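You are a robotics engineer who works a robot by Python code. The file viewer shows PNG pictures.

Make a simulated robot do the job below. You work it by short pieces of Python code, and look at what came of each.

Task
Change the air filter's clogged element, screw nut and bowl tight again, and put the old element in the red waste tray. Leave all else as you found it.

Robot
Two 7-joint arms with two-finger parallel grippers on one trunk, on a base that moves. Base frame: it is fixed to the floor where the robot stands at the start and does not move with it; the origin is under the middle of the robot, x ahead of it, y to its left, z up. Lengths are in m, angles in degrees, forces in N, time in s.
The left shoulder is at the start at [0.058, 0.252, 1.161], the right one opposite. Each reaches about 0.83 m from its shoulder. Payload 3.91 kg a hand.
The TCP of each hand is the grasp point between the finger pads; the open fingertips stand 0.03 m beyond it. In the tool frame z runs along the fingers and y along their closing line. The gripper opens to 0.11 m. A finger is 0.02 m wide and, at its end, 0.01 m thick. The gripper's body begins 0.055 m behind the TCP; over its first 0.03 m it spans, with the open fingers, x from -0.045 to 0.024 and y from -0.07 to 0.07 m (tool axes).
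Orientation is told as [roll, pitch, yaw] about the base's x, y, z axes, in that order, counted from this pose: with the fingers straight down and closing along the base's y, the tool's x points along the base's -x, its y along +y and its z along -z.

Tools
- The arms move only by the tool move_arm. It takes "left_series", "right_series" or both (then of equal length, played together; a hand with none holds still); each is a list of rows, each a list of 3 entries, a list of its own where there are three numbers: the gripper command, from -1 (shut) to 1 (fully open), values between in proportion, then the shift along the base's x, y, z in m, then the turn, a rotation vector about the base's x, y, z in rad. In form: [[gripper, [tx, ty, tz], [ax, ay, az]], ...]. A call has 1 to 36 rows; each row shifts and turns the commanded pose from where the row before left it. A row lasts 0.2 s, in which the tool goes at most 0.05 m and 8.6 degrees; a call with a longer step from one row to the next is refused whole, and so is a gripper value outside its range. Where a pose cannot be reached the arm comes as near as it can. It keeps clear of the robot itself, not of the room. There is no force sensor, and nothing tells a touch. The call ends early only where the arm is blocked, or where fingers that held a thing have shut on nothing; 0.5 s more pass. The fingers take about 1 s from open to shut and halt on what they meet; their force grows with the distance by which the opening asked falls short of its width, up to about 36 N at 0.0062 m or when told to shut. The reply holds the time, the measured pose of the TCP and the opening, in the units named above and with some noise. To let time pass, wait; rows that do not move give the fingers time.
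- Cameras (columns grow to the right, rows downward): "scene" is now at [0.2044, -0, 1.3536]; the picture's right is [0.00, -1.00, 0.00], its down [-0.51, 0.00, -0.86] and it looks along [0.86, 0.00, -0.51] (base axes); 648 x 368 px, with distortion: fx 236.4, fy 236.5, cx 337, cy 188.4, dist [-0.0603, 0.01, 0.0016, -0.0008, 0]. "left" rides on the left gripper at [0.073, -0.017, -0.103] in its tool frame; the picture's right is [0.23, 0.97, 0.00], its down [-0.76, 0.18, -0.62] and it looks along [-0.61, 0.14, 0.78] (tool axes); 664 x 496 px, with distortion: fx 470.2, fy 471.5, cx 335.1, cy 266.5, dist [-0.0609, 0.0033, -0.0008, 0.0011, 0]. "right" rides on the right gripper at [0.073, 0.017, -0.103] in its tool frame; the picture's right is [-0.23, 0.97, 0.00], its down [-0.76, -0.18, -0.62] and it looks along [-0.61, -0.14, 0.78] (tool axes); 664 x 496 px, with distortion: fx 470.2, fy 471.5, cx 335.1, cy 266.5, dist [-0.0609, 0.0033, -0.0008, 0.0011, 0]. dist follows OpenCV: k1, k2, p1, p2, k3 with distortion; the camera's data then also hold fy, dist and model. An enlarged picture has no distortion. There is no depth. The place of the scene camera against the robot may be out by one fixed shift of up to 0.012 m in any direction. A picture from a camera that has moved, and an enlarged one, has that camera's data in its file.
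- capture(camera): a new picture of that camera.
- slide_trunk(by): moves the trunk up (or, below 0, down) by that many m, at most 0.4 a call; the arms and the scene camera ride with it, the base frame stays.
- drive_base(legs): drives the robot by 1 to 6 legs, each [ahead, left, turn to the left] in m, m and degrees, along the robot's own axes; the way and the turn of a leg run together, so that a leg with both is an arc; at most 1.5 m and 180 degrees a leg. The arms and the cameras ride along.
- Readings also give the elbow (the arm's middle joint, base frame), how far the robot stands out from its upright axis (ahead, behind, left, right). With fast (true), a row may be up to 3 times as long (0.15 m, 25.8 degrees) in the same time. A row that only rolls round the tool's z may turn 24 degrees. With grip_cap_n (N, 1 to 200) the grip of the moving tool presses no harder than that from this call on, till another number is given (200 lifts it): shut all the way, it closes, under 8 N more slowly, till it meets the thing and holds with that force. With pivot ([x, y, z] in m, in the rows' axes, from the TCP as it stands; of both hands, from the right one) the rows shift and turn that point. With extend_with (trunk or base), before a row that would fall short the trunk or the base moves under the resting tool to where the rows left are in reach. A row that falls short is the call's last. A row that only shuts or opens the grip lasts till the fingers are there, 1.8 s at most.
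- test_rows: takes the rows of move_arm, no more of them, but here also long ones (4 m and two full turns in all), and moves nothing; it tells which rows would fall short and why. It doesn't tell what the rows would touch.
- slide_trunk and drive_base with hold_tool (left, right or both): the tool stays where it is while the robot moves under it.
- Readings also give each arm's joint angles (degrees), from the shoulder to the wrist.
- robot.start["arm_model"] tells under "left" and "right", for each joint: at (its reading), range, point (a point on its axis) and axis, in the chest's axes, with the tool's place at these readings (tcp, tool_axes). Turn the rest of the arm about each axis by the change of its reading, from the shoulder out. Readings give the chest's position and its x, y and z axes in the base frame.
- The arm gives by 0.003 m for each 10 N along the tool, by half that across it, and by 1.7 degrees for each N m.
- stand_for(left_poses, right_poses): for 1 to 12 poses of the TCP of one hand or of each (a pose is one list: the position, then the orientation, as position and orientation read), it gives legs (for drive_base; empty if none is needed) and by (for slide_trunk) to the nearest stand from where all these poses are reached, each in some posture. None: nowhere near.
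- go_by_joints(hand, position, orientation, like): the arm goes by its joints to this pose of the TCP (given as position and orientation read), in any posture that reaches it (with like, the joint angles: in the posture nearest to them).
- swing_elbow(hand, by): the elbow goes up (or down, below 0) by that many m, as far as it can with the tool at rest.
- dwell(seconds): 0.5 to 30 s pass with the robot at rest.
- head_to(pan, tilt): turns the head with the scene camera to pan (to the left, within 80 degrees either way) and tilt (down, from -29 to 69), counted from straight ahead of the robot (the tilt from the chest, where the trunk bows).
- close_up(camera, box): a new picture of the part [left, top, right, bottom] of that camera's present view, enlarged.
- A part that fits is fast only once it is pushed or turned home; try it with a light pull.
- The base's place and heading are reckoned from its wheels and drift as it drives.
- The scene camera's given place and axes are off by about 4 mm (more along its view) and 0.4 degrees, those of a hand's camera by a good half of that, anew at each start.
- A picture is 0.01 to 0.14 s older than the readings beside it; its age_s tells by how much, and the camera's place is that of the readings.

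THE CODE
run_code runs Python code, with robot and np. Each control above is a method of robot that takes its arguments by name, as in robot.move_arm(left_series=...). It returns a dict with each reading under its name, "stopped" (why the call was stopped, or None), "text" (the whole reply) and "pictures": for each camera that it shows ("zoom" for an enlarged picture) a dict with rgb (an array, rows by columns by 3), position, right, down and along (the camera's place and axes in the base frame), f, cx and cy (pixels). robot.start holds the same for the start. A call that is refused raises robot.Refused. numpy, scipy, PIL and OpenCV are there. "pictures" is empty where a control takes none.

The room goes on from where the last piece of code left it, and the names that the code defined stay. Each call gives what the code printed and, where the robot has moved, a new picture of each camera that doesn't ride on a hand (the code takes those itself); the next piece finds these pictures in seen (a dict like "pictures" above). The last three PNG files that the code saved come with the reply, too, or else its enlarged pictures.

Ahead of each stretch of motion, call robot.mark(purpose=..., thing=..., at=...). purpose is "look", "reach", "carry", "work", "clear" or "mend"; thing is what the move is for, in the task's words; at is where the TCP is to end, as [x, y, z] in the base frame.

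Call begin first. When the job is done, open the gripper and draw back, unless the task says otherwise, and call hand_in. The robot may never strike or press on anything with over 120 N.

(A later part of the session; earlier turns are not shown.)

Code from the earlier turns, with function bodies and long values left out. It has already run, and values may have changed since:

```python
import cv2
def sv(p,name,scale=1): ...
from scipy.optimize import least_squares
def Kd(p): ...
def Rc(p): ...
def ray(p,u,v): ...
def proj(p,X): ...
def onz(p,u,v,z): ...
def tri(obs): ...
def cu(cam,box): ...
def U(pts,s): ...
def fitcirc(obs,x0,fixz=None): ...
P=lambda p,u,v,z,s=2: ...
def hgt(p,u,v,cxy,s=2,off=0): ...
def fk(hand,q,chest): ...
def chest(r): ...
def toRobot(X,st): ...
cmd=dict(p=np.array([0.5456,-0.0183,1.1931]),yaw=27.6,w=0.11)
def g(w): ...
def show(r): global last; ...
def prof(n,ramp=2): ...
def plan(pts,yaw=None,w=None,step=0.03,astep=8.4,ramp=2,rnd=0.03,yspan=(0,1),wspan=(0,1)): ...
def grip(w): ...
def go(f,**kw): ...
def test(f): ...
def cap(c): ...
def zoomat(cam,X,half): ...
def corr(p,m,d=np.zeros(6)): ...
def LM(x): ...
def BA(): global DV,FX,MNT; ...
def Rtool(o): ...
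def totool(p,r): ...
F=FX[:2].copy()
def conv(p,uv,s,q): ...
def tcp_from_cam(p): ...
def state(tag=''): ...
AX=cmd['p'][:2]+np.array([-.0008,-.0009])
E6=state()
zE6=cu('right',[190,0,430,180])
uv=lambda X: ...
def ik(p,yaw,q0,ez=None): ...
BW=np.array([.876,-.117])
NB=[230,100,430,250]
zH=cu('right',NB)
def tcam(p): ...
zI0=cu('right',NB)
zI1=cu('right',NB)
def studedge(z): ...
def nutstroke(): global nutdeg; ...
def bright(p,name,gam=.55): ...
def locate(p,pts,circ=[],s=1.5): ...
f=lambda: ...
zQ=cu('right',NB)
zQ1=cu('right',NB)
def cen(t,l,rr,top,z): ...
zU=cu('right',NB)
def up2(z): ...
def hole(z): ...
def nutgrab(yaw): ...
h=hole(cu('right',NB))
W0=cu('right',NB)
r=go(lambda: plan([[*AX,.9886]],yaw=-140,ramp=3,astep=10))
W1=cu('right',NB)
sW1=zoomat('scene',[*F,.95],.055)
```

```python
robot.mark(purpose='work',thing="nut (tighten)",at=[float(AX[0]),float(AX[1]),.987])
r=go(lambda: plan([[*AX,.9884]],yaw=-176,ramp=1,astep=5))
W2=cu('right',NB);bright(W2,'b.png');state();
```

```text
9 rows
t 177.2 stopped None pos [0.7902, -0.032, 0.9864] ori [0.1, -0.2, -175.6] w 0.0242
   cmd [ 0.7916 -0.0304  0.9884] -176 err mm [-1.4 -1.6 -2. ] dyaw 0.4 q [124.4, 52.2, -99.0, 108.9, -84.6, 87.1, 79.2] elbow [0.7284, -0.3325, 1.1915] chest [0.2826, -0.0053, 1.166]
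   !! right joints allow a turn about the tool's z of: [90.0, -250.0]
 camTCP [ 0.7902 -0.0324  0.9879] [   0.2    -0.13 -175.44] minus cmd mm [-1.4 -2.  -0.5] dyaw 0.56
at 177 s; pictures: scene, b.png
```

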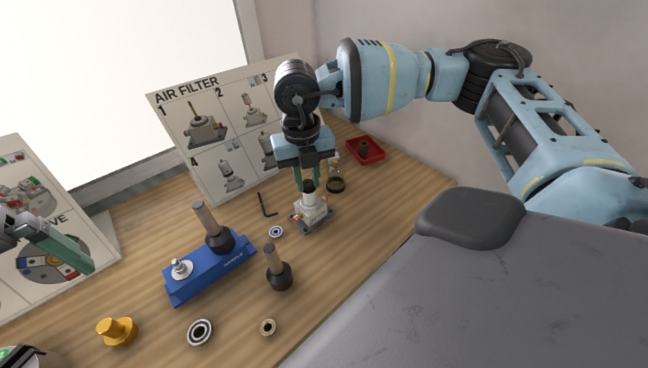

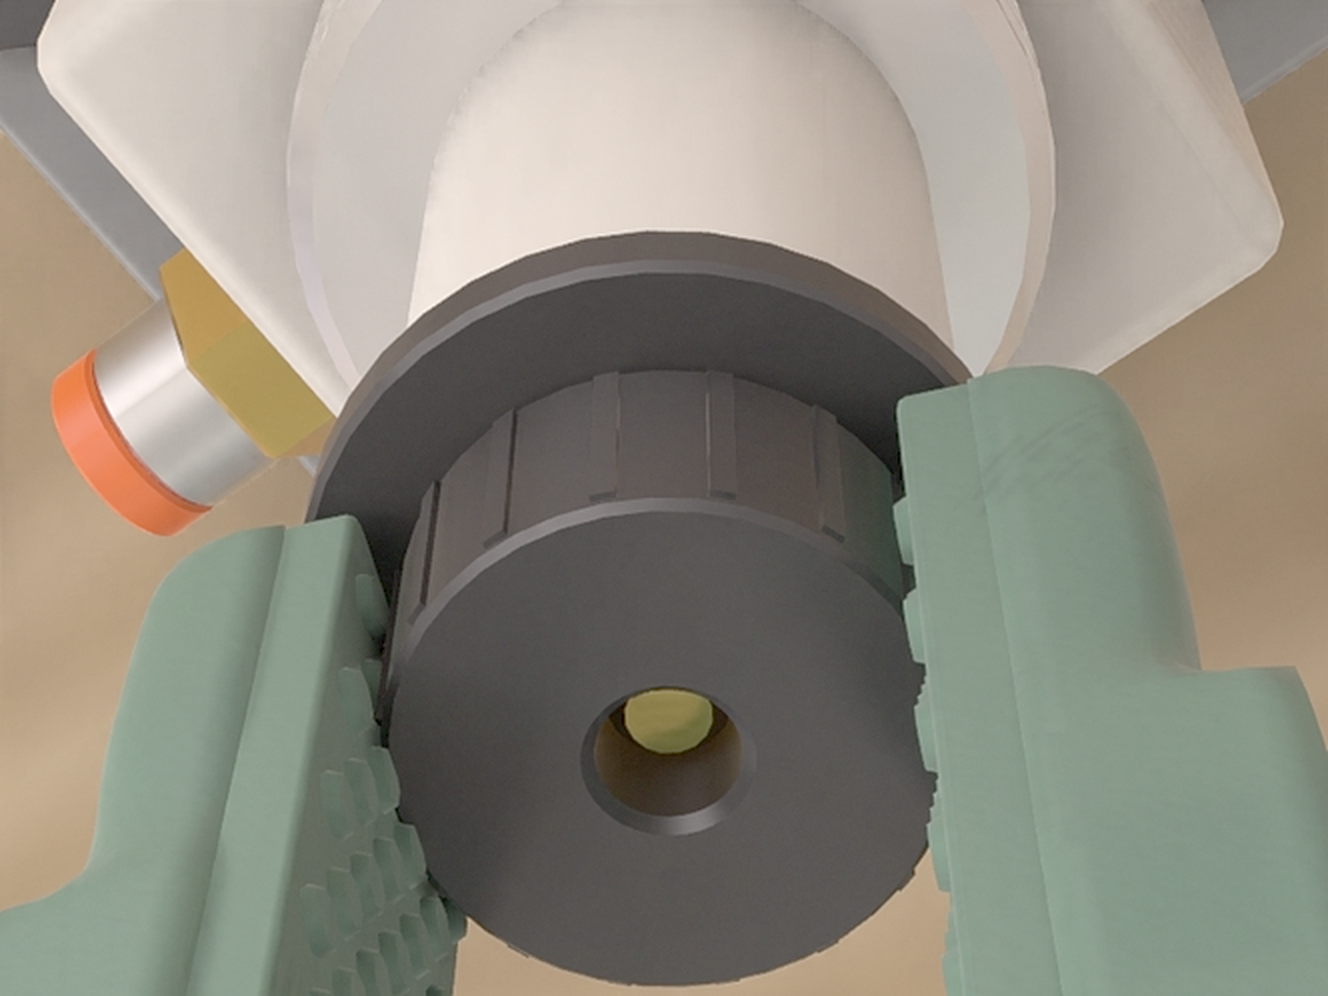

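```python
r=go(lambda: plan([[*AX,.9883]],yaw=-186,ramp=1,astep=4))
W3=cu('right',NB);bright(W3,'b.png');state();
```

```text
4 rows
t 178.3 stopped None pos [0.7905, -0.032, 0.9863] ori [0.2, -0.2, 174.9] w 0.0242
   cmd [ 0.7916 -0.0304  0.9883] -186 err mm [-1.1 -1.6 -2. ] dyaw 0.9 q [124.3, 52.3, -98.8, 108.9, -84.6, 87.2, 88.8] elbow [0.7293, -0.3354, 1.1914] chest [0.2828, -0.005, 1.1659]
   !! right joints allow a turn about the tool's z of: [80.0, -260.0]
 camTCP [ 0.79   -0.0325  0.9881] [  0.14  -0.37 174.77] minus cmd mm [-1.6 -2.1 -0.2] dyaw 0.77
at 178 s; pictures: scene, b.png
```

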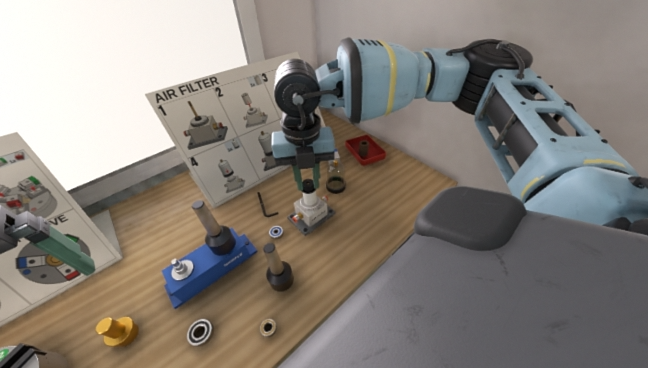

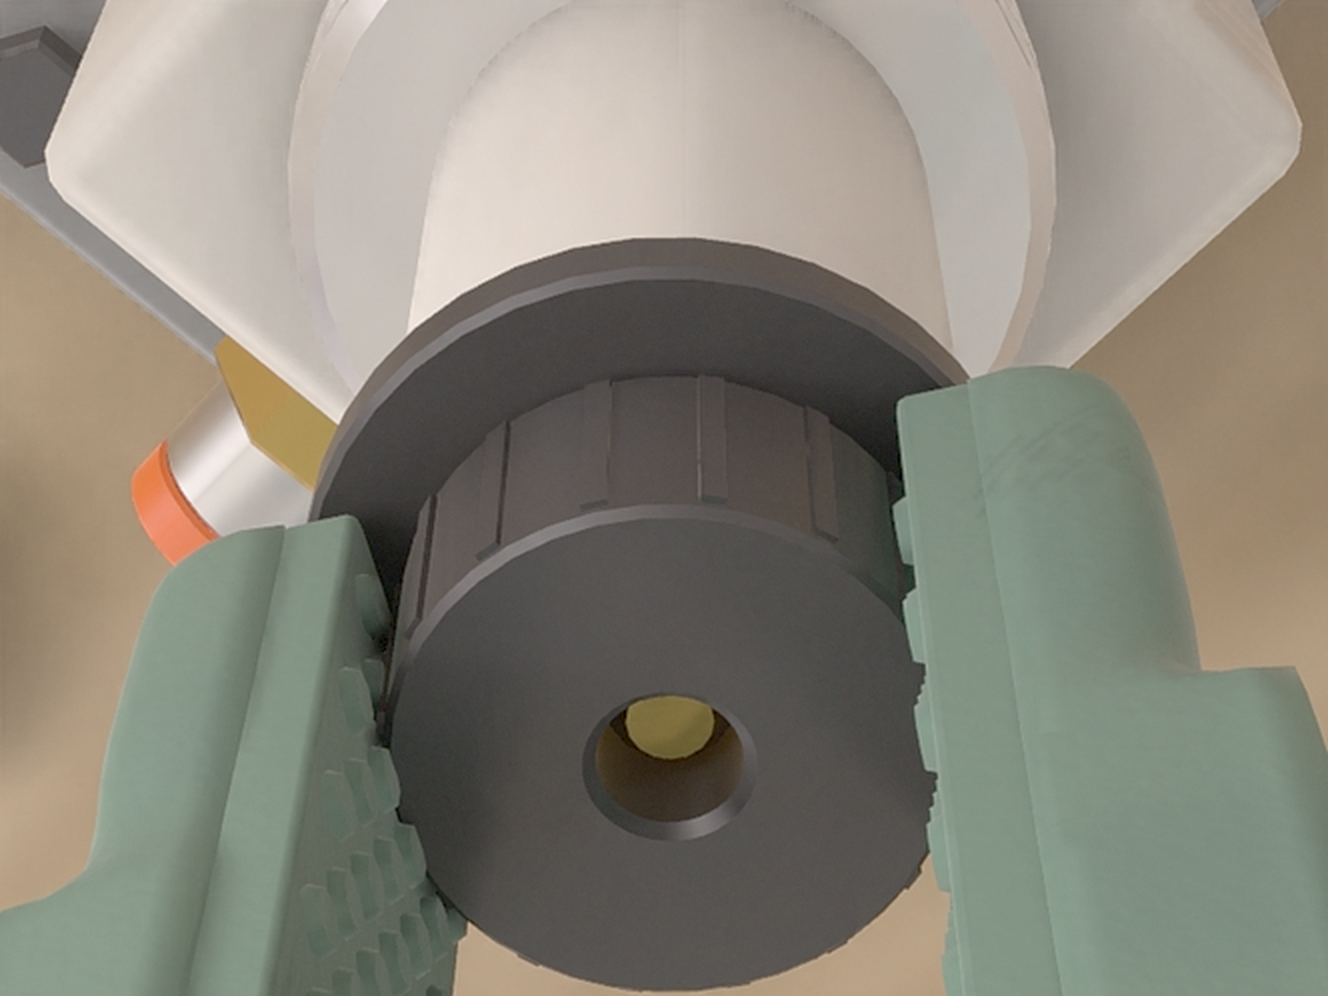

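```python
from scipy.ndimage import map_coordinates,gaussian_filter
def edgefit(z,c,rx,ry,angs,ch,w=7,sign=0):
    im=gaussian_filter(up2(z).astype(float)@np.array(ch),1.2);pts=[]
    for a_ in np.radians(angs):
        p0=np.array([c[0]+rx*np.cos(a_),c[1]+ry*np.sin(a_)]);n=np.array([np.cos(a_)/rx,np.sin(a_)/ry]);n/=np.linalg.norm(n)
        s=np.arange(-w,w+.01,.1);v=map_coordinates(im,[p0[1]+s*n[1],p0[0]+s*n[0]],order=3);gd=np.gradient(v);gd=np.abs(gd) if sign==0 else gd*sign
        pts.append(p0+s[np.argmax(gd)]*n)
    return U(pts,2)
def depth(z,hc,se):
    t=tcam(z)
    st=edgefit(z,(hc[0],se-37),44,37,np.arange(10,171,10),[1,.5,-1],sign=-1)
    ho=edgefit(z,(hc[0],hc[1]-7),74,62,np.arange(200,341,10),[1,.5,-1],sign=-1,w=8)[4:-4]
    ys=max(p[1] for p in st);ys=np.mean(sorted(p[1] for p in st)[-5:]);yh=np.mean(sorted(p[1] for p in ho)[:5])
    return round((ys-yh)*2,2)
for n,z,hc,se in [('orig open',zH,(655,771),764),('orig',zI0,(667,757),749),('orig+323',zI1,(667,757),739),('951',W0,(667,758),747),('1051',W1,(667,758),750),('1086',W2,(668,760),753),('1094',W3,(669,766),759)]: print(n,depth(z,hc,se))
```

```text
orig open 60.26
orig 60.08
orig+323 49.93
951 56.3
1051 59.64
1086 60.01
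1094 59.52
at 178 s; pictures: none, as the robot has not moved
```

```python
robot.mark(purpose='clear',thing="nut",at=[float(AX[0]),float(AX[1]),.988])
r=go(lambda: grip(.05));W4=cu('right',NB);bright(W4,'a.png');state()
BW2=BW-np.array([.0003,0])
robot.mark(purpose='reach',thing="bowl",at=[.876,-.117,.907])
r=go(lambda: plan([[*AX,1.03],[*BW2,1.03],[*BW2,.9075]],yaw=-48,w=.074,step=.022,ramp=4,rnd=.025,yspan=(.03,.9),wspan=(0,.4)))
X0=state();zX0=cu('right',[190,0,430,180]);bright(zX0,'b.png');sv(X0,'c.png',1.5)
```

```text
1 rows
t 179.1 stopped None pos [0.7909, -0.0318, 0.9856] ori [0.1, -0.4, 173.6] w 0.0501
   cmd [ 0.7916 -0.0304  0.9883] -186 err mm [-0.7 -1.4 -2.7] dyaw -0.4 q [124.3, 52.3, -98.7, 108.8, -84.6, 87.2, 89.9] elbow [0.728, -0.3346, 1.189] chest [0.2826, -0.005, 1.166]
   !! right joints allow a turn about the tool's z of: [80.0, -260.0]
 camTCP [ 0.791  -0.0307  0.9887] [  0.09  -0.35 173.62] minus cmd mm [-0.5 -0.3  0.4] dyaw -0.38
23 rows
t 184.1 stopped None pos [0.8739, -0.1177, 0.9065] ori [-0.1, -0.2, -48.1] w 0.0752
   cmd [ 0.8757 -0.117   0.9075] -48 err mm [-1.8 -0.7 -1. ] dyaw -0.1 q [114.0, 60.0, -99.3, 95.5, -91.5, 80.3, -68.7] elbow [0.7098, -0.3756, 1.1494] chest [0.2825, -0.005, 1.166]
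   !! right joints allow a turn about the tool's z of: [240.0, -100.0]
 camTCP [ 0.875  -0.1169  0.9075] [ -0.14  -0.17 -48.11] minus cmd mm [-0.7  0.1 -0. ] dyaw -0.11
at 184 s; pictures: scene, a.png, b.png, c.png
```

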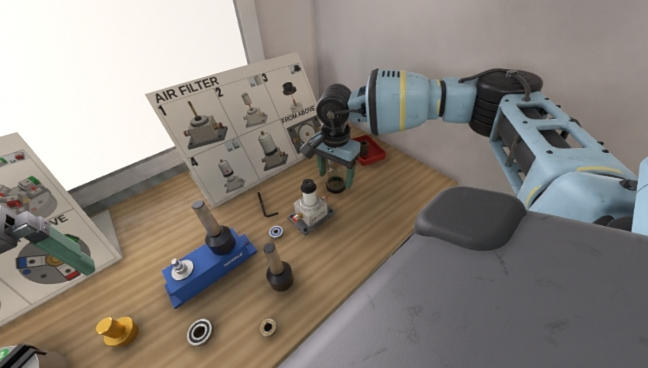

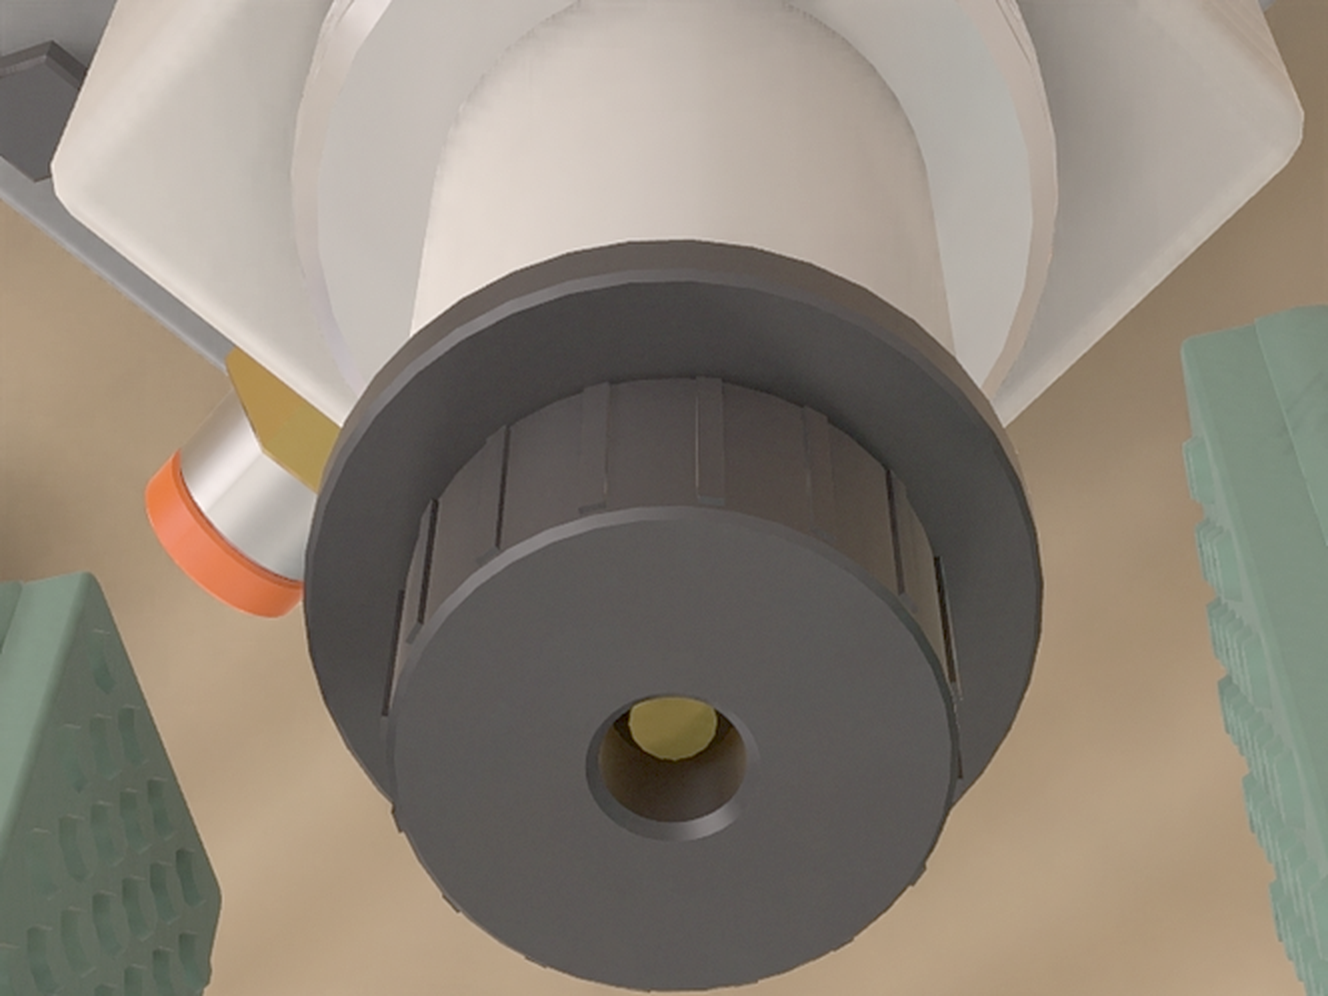

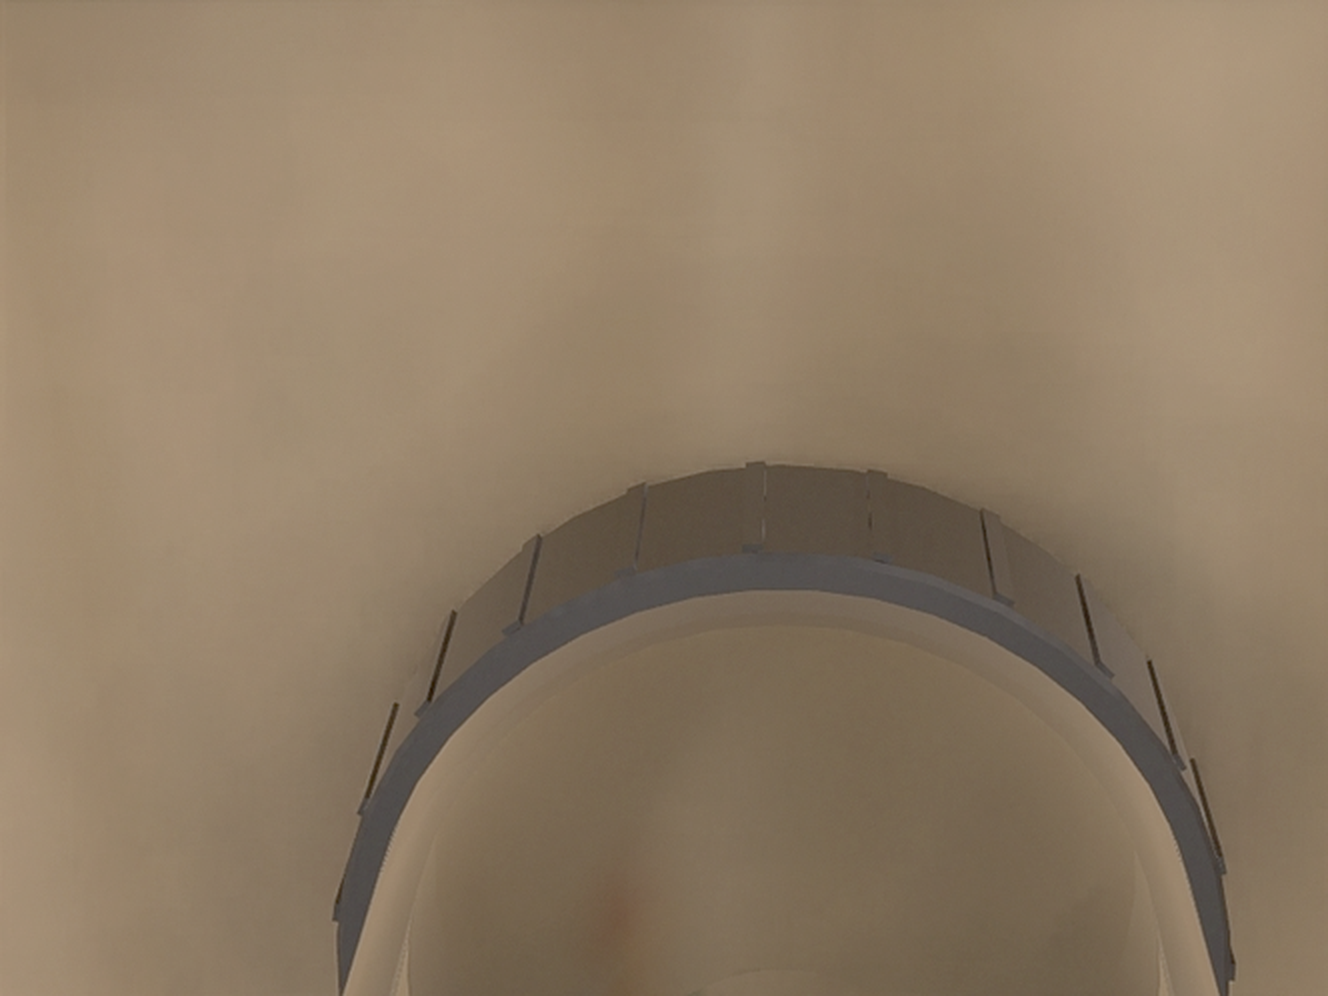

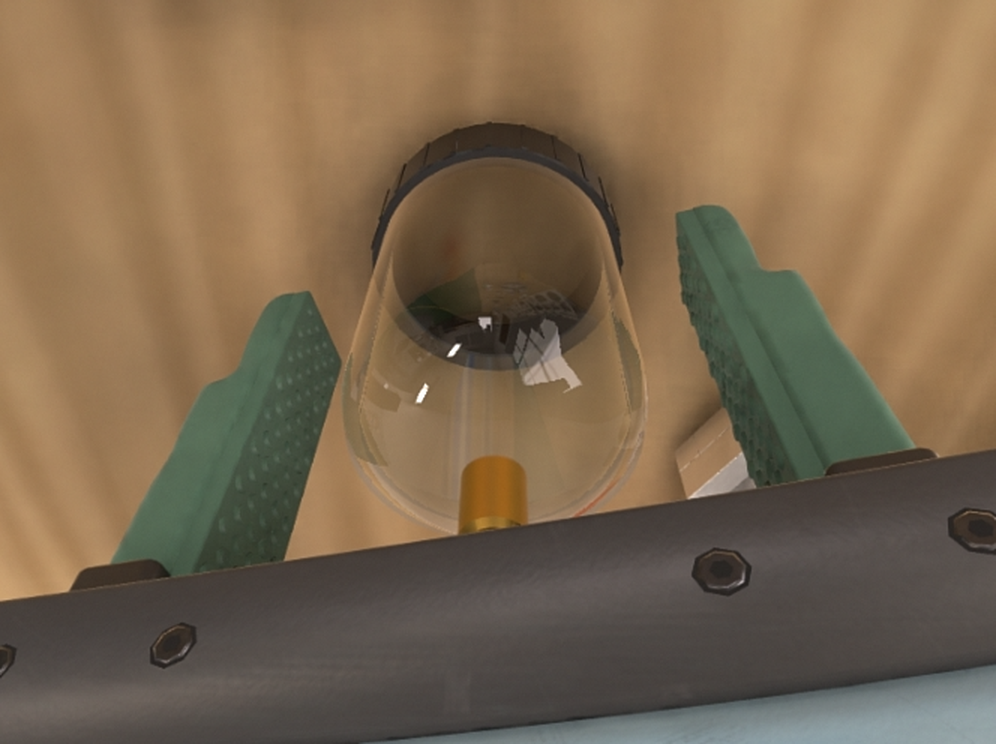

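```python
BB=[190,0,430,180]
r=go(lambda: plan([[*(BW2+np.array([.0006,-.0011])),.9075]],w=.062)+grip(0))
assert .048<r['right_grip_width']<.054
X1=state();zX1=cu('right',BB);bright(zX1,'a.png')
robot.mark(purpose='carry',thing="bowl onto the filter",at=[float(AX[0]),float(AX[1]),.963])
c_=cmd['p'][:2].copy()
f=lambda: plan([[*c_,1.07],[*AX,1.07],[*AX,1.032]],yaw=62,step=.021,ramp=5,rnd=.025,yspan=(.2,.97))
old=dict(cmd);rows=f();cmd.update(old);tx=robot.test_rows(right_series=rows)['text'];print(tx);assert 'every row' in tx
r=go(f)
X2=state();zX2=cu('right',BB);bright(zX2,'b.png',.75);sX2=zoomat('scene',[*F,.97],.065);sv(sX2,'c.png',2)
```

```text
2 rows
t 185.2 stopped None pos [0.8749, -0.1176, 0.9061] ori [-0.1, -0.2, -48.1] w 0.0507
   cmd [ 0.8763 -0.1181  0.9075] -48 err mm [-1.4  0.5 -1.4] dyaw -0.1 q [114.0, 60.2, -99.3, 95.6, -91.5, 80.3, -68.7] elbow [0.7111, -0.3728, 1.1526] chest [0.2825, -0.005, 1.166]
   !! right joints allow a turn about the tool's z of: [240.0, -100.0]
 camTCP [ 0.8747 -0.1189  0.9076] [ -0.21  -0.22 -48.2 ] minus cmd mm [-1.6 -0.8  0.1] dyaw -0.2
every row is in reach
23 rows
t 190.2 stopped None pos [0.7911, -0.031, 1.033] ori [-0.2, 0.0, 61.8] w 0.0507
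   cmd [ 0.7916 -0.0304  1.032 ] 62 err mm [-0.5 -0.6  1. ] dyaw -0.2 q [125.3, 52.1, -91.1, 108.2, -82.0, 94.7, -157.9] elbow [0.7274, -0.3335, 1.1921] chest [0.2827, -0.0042, 1.1628]
   !! right joints allow a turn about the tool's z of: [330.0, -10.0]
 camTCP [ 0.7896 -0.0307  1.0342] [-0.14  0.02 61.77] minus cmd mm [-1.9 -0.3  2.2] dyaw -0.23
at 190 s; pictures: scene, a.png, b.png, c.png
```

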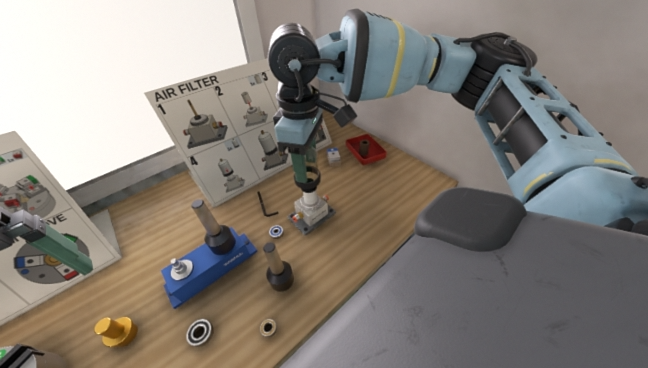

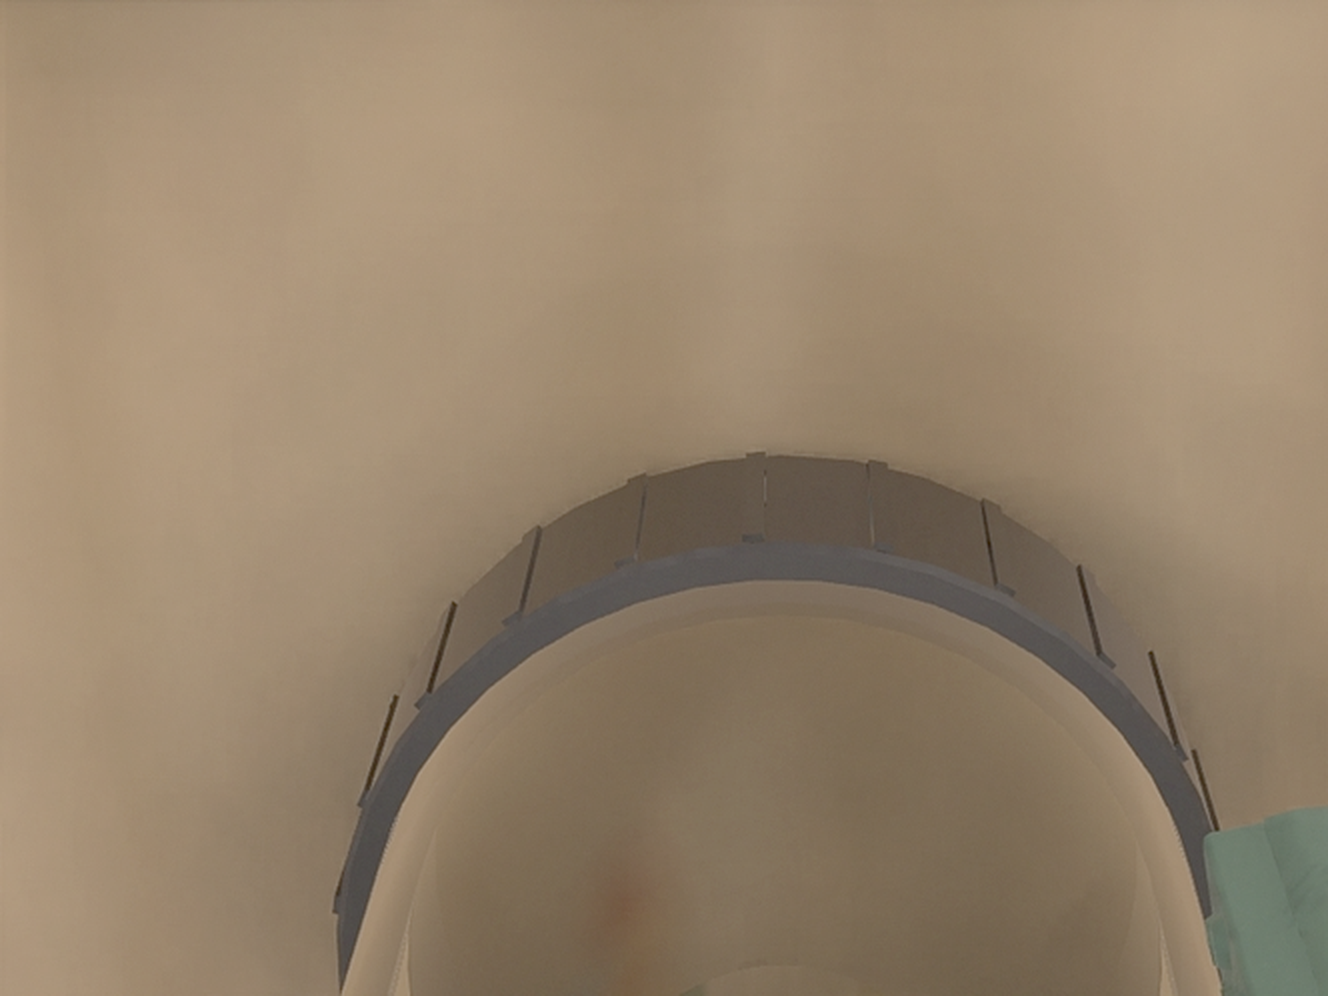

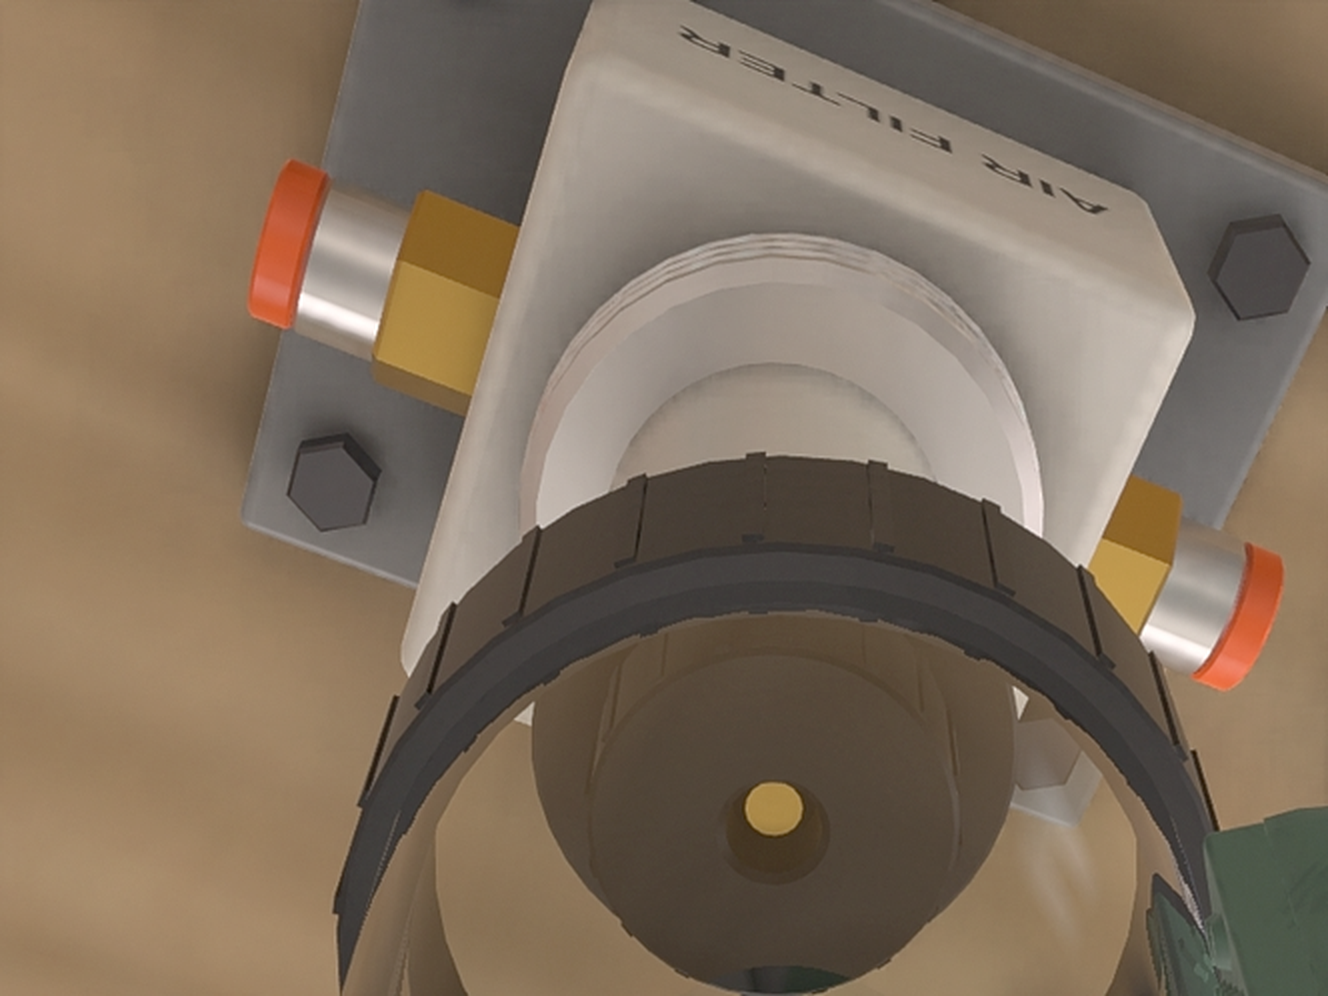

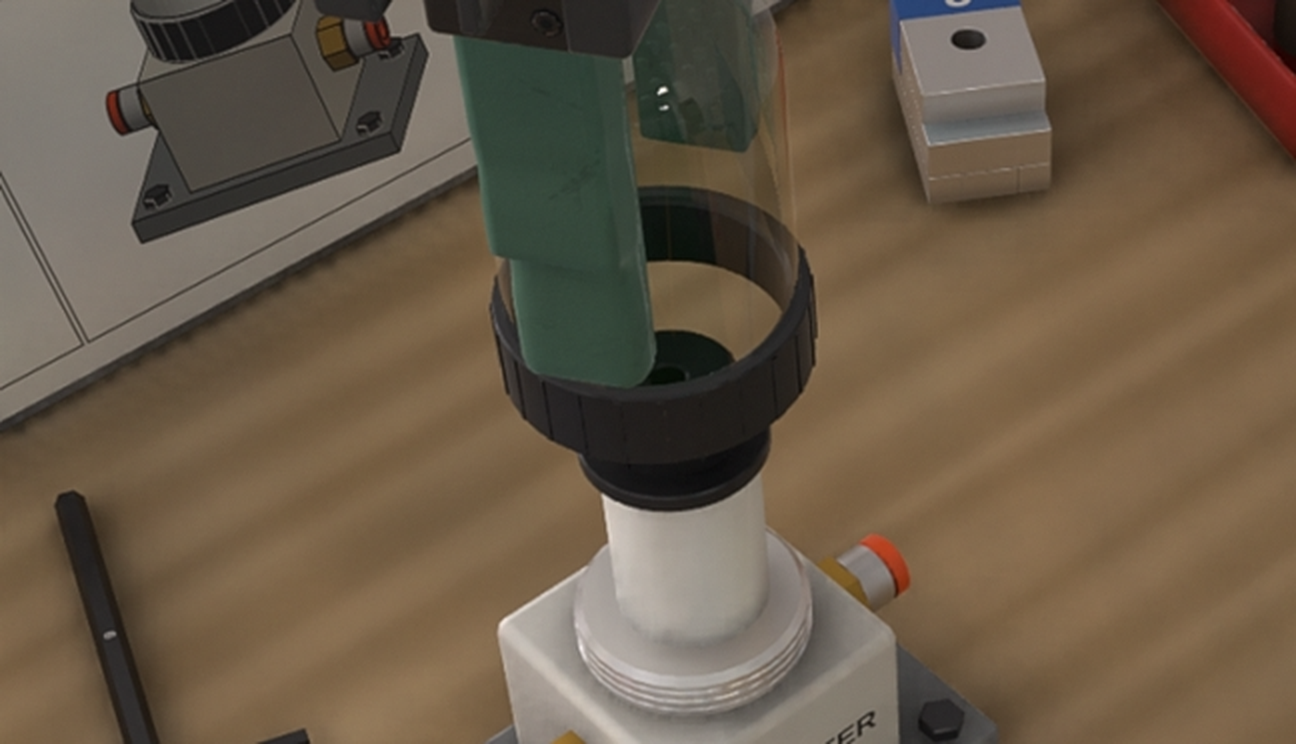

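```python
t2=tcam(zX2);print(P(t2,774,829,1.0335-.9722),cen(t2,(537,525),(1027,525),(783,282),1.0335-.9147))
e=P(t2,774,829,1.0335-.9722)[:2]-np.array([.0008,.0006])
d=(Rtool([0,0,62])@np.r_[e,0])[:2];print(d);d=np.clip(d*.6,-.001,.001)
AX3=AX+d
r=go(lambda: plan([[*AX3,.972]],step=.012,ramp=3))
X3=state();zX3=cu('right',BB);bright(zX3,'b.png',.75);sX3=zoomat('scene',[*F,.93],.05);sv(sX3,'c.png',2);sv(X3,'a.png',1.5)
```

```text
[ 0.0004 -0.0005  0.0613] (array([ 0.0006, -0.0002,  0.1188]), np.float64(0.021333573744146853))
[ 0.0012 -0.0002]
9 rows
t 192.3 stopped None pos [0.7916, -0.0302, 0.9716] ori [-0.3, 0.1, 61.8] w 0.0507
   cmd [ 0.7923 -0.0305  0.972 ] 62 err mm [-0.7  0.3 -0.4] dyaw -0.2 q [118.8, 52.5, -93.4, 109.2, -88.2, 88.9, -157.6] elbow [0.7298, -0.3304, 1.165] chest [0.2828, -0.0041, 1.1628]
   !! right joints allow a turn about the tool's z of: [330.0, -10.0]
 camTCP [ 0.7912 -0.0286  0.972 ] [-0.24  0.08 61.83] minus cmd mm [-1.1  1.9 -0. ] dyaw -0.17
at 192 s; pictures: scene, b.png, c.png, a.png
```

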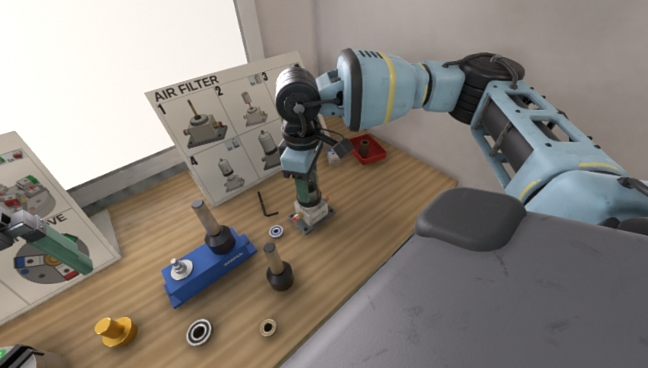

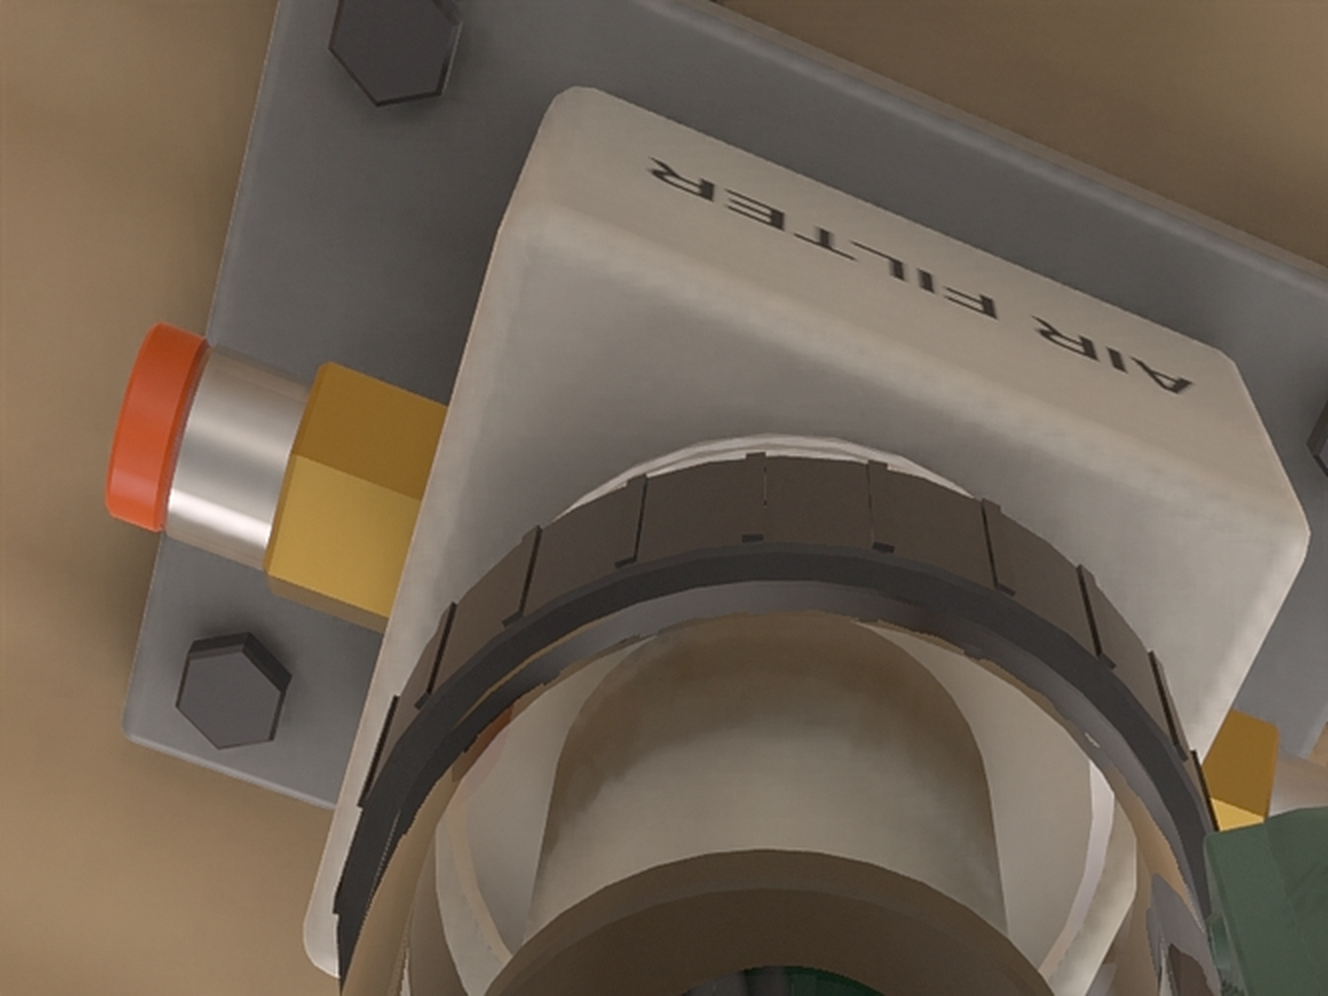

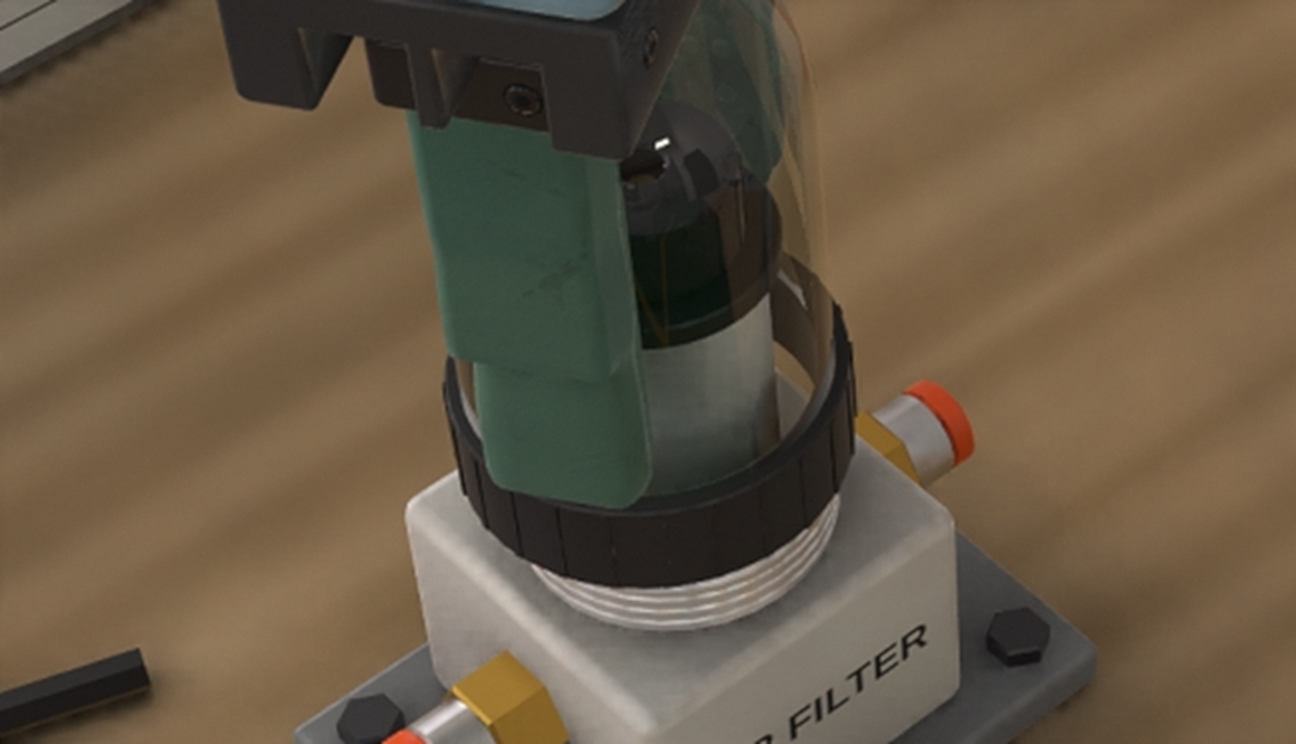

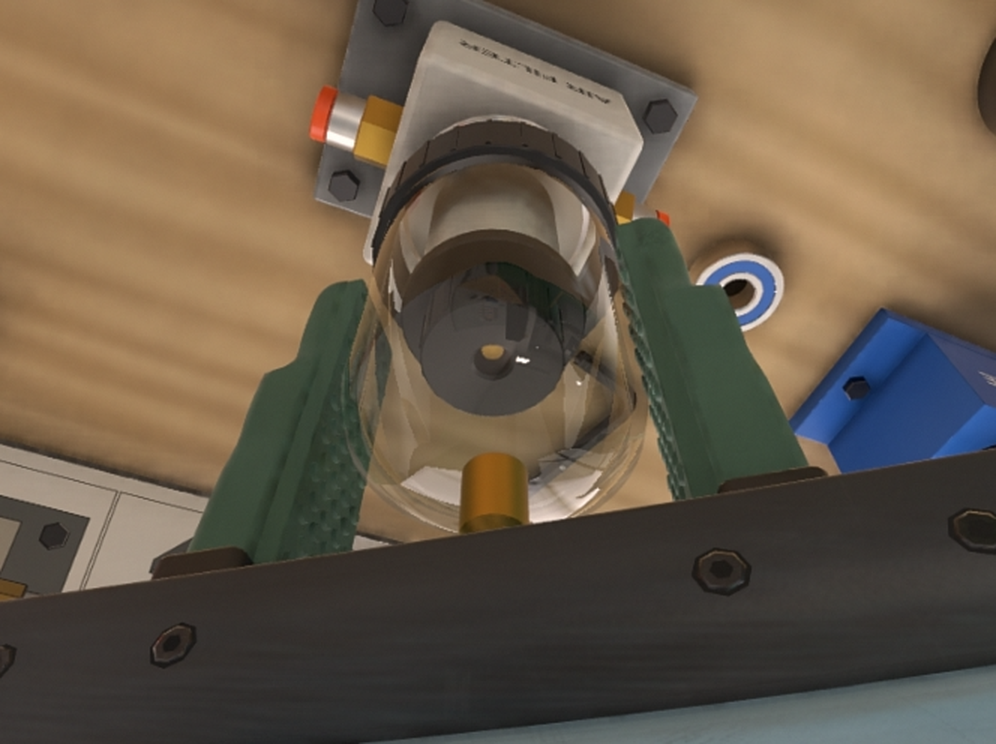

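```python
def axis_in_tool(p,obs,yaw,s=1.5):
    t=tcam(p);L=LM(FX);o=np.r_[FX[:2],.9147]
    def res(x):
        R=Rtool([x[4],x[5],yaw+x[3]]).T
        return np.concatenate([proj(t,R@(L[k]-o)+x[:3])[0]-U([w],s)[0] for k,w in obs.items()]+[x[4:6]/.4])
    s_=least_squares(res,[0,0,.05,0,0,0],x_scale=[1e-3]*3+[1]*3);return s_.x,round(s_.cost,2)
a6=axis_in_tool(E6,dict(nl=(666,139),fr=(335,191),nr=(396,14),nuttop=(494,395)),65.2);print(a6)
a3=axis_in_tool(X3,dict(nl=(660,118),fr=(343,187),nr=(389,11),nuttop=(492,361)),61.8);print(a3)
b6=P(tcam(zE6),778,567,.037);b3=P(tcam(zX1),783,580,.037);print(b3-b6)
e=a3[0][:2]-(a6[0][:2]+(b3-b6)[:2]);d=(Rtool([0,0,62])@np.r_[e,0])[:2];print(d)
```

```text
(array([ 0.0001, -0.0001,  0.0507,  0.0423, -0.0629, -0.3131]), np.float64(3.17))
(array([ 0.0011, -0.0002,  0.0591, -0.0178, -0.1127, -0.116 ]), np.float64(1.21))
[-0.0008  0.0001  0.    ]
[-0.0007 -0.0017]
at 192 s; pictures: none, as the robot has not moved
```

```python
AX4=AX3+np.array([-.0006,-.0014])
r=go(lambda: plan([[*AX4,.9705],[*AX4,.9610]],step=.003,ramp=1,rnd=.0005))
X4=state();zX4=cu('right',BB);bright(zX4,'b.png',.75);sX4=zoomat('scene',[*F,.93],.05);sv(sX4,'c.png',2);sv(X4,'a.png',1.5)
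```

```text
5 rows
t 193.4 stopped None pos [0.7908, -0.0314, 0.9648] ori [-0.2, 0.0, 61.8] w 0.0507
   cmd [ 0.7917 -0.0319  0.961 ] 62 err mm [-0.9  0.5  3.8] dyaw -0.2 q [117.9, 52.8, -93.6, 109.3, -88.9, 88.3, -157.8] elbow [0.7311, -0.3338, 1.1618] chest [0.2818, -0.0039, 1.1617]
   !! right joints allow a turn about the tool's z of: [330.0, -10.0]
 camTCP [ 0.7893 -0.0326  0.9654] [-0.09  0.05 61.82] minus cmd mm [-2.4 -0.7  4.4] dyaw -0.18
at 193 s; pictures: scene, b.png, c.png, a.png
```

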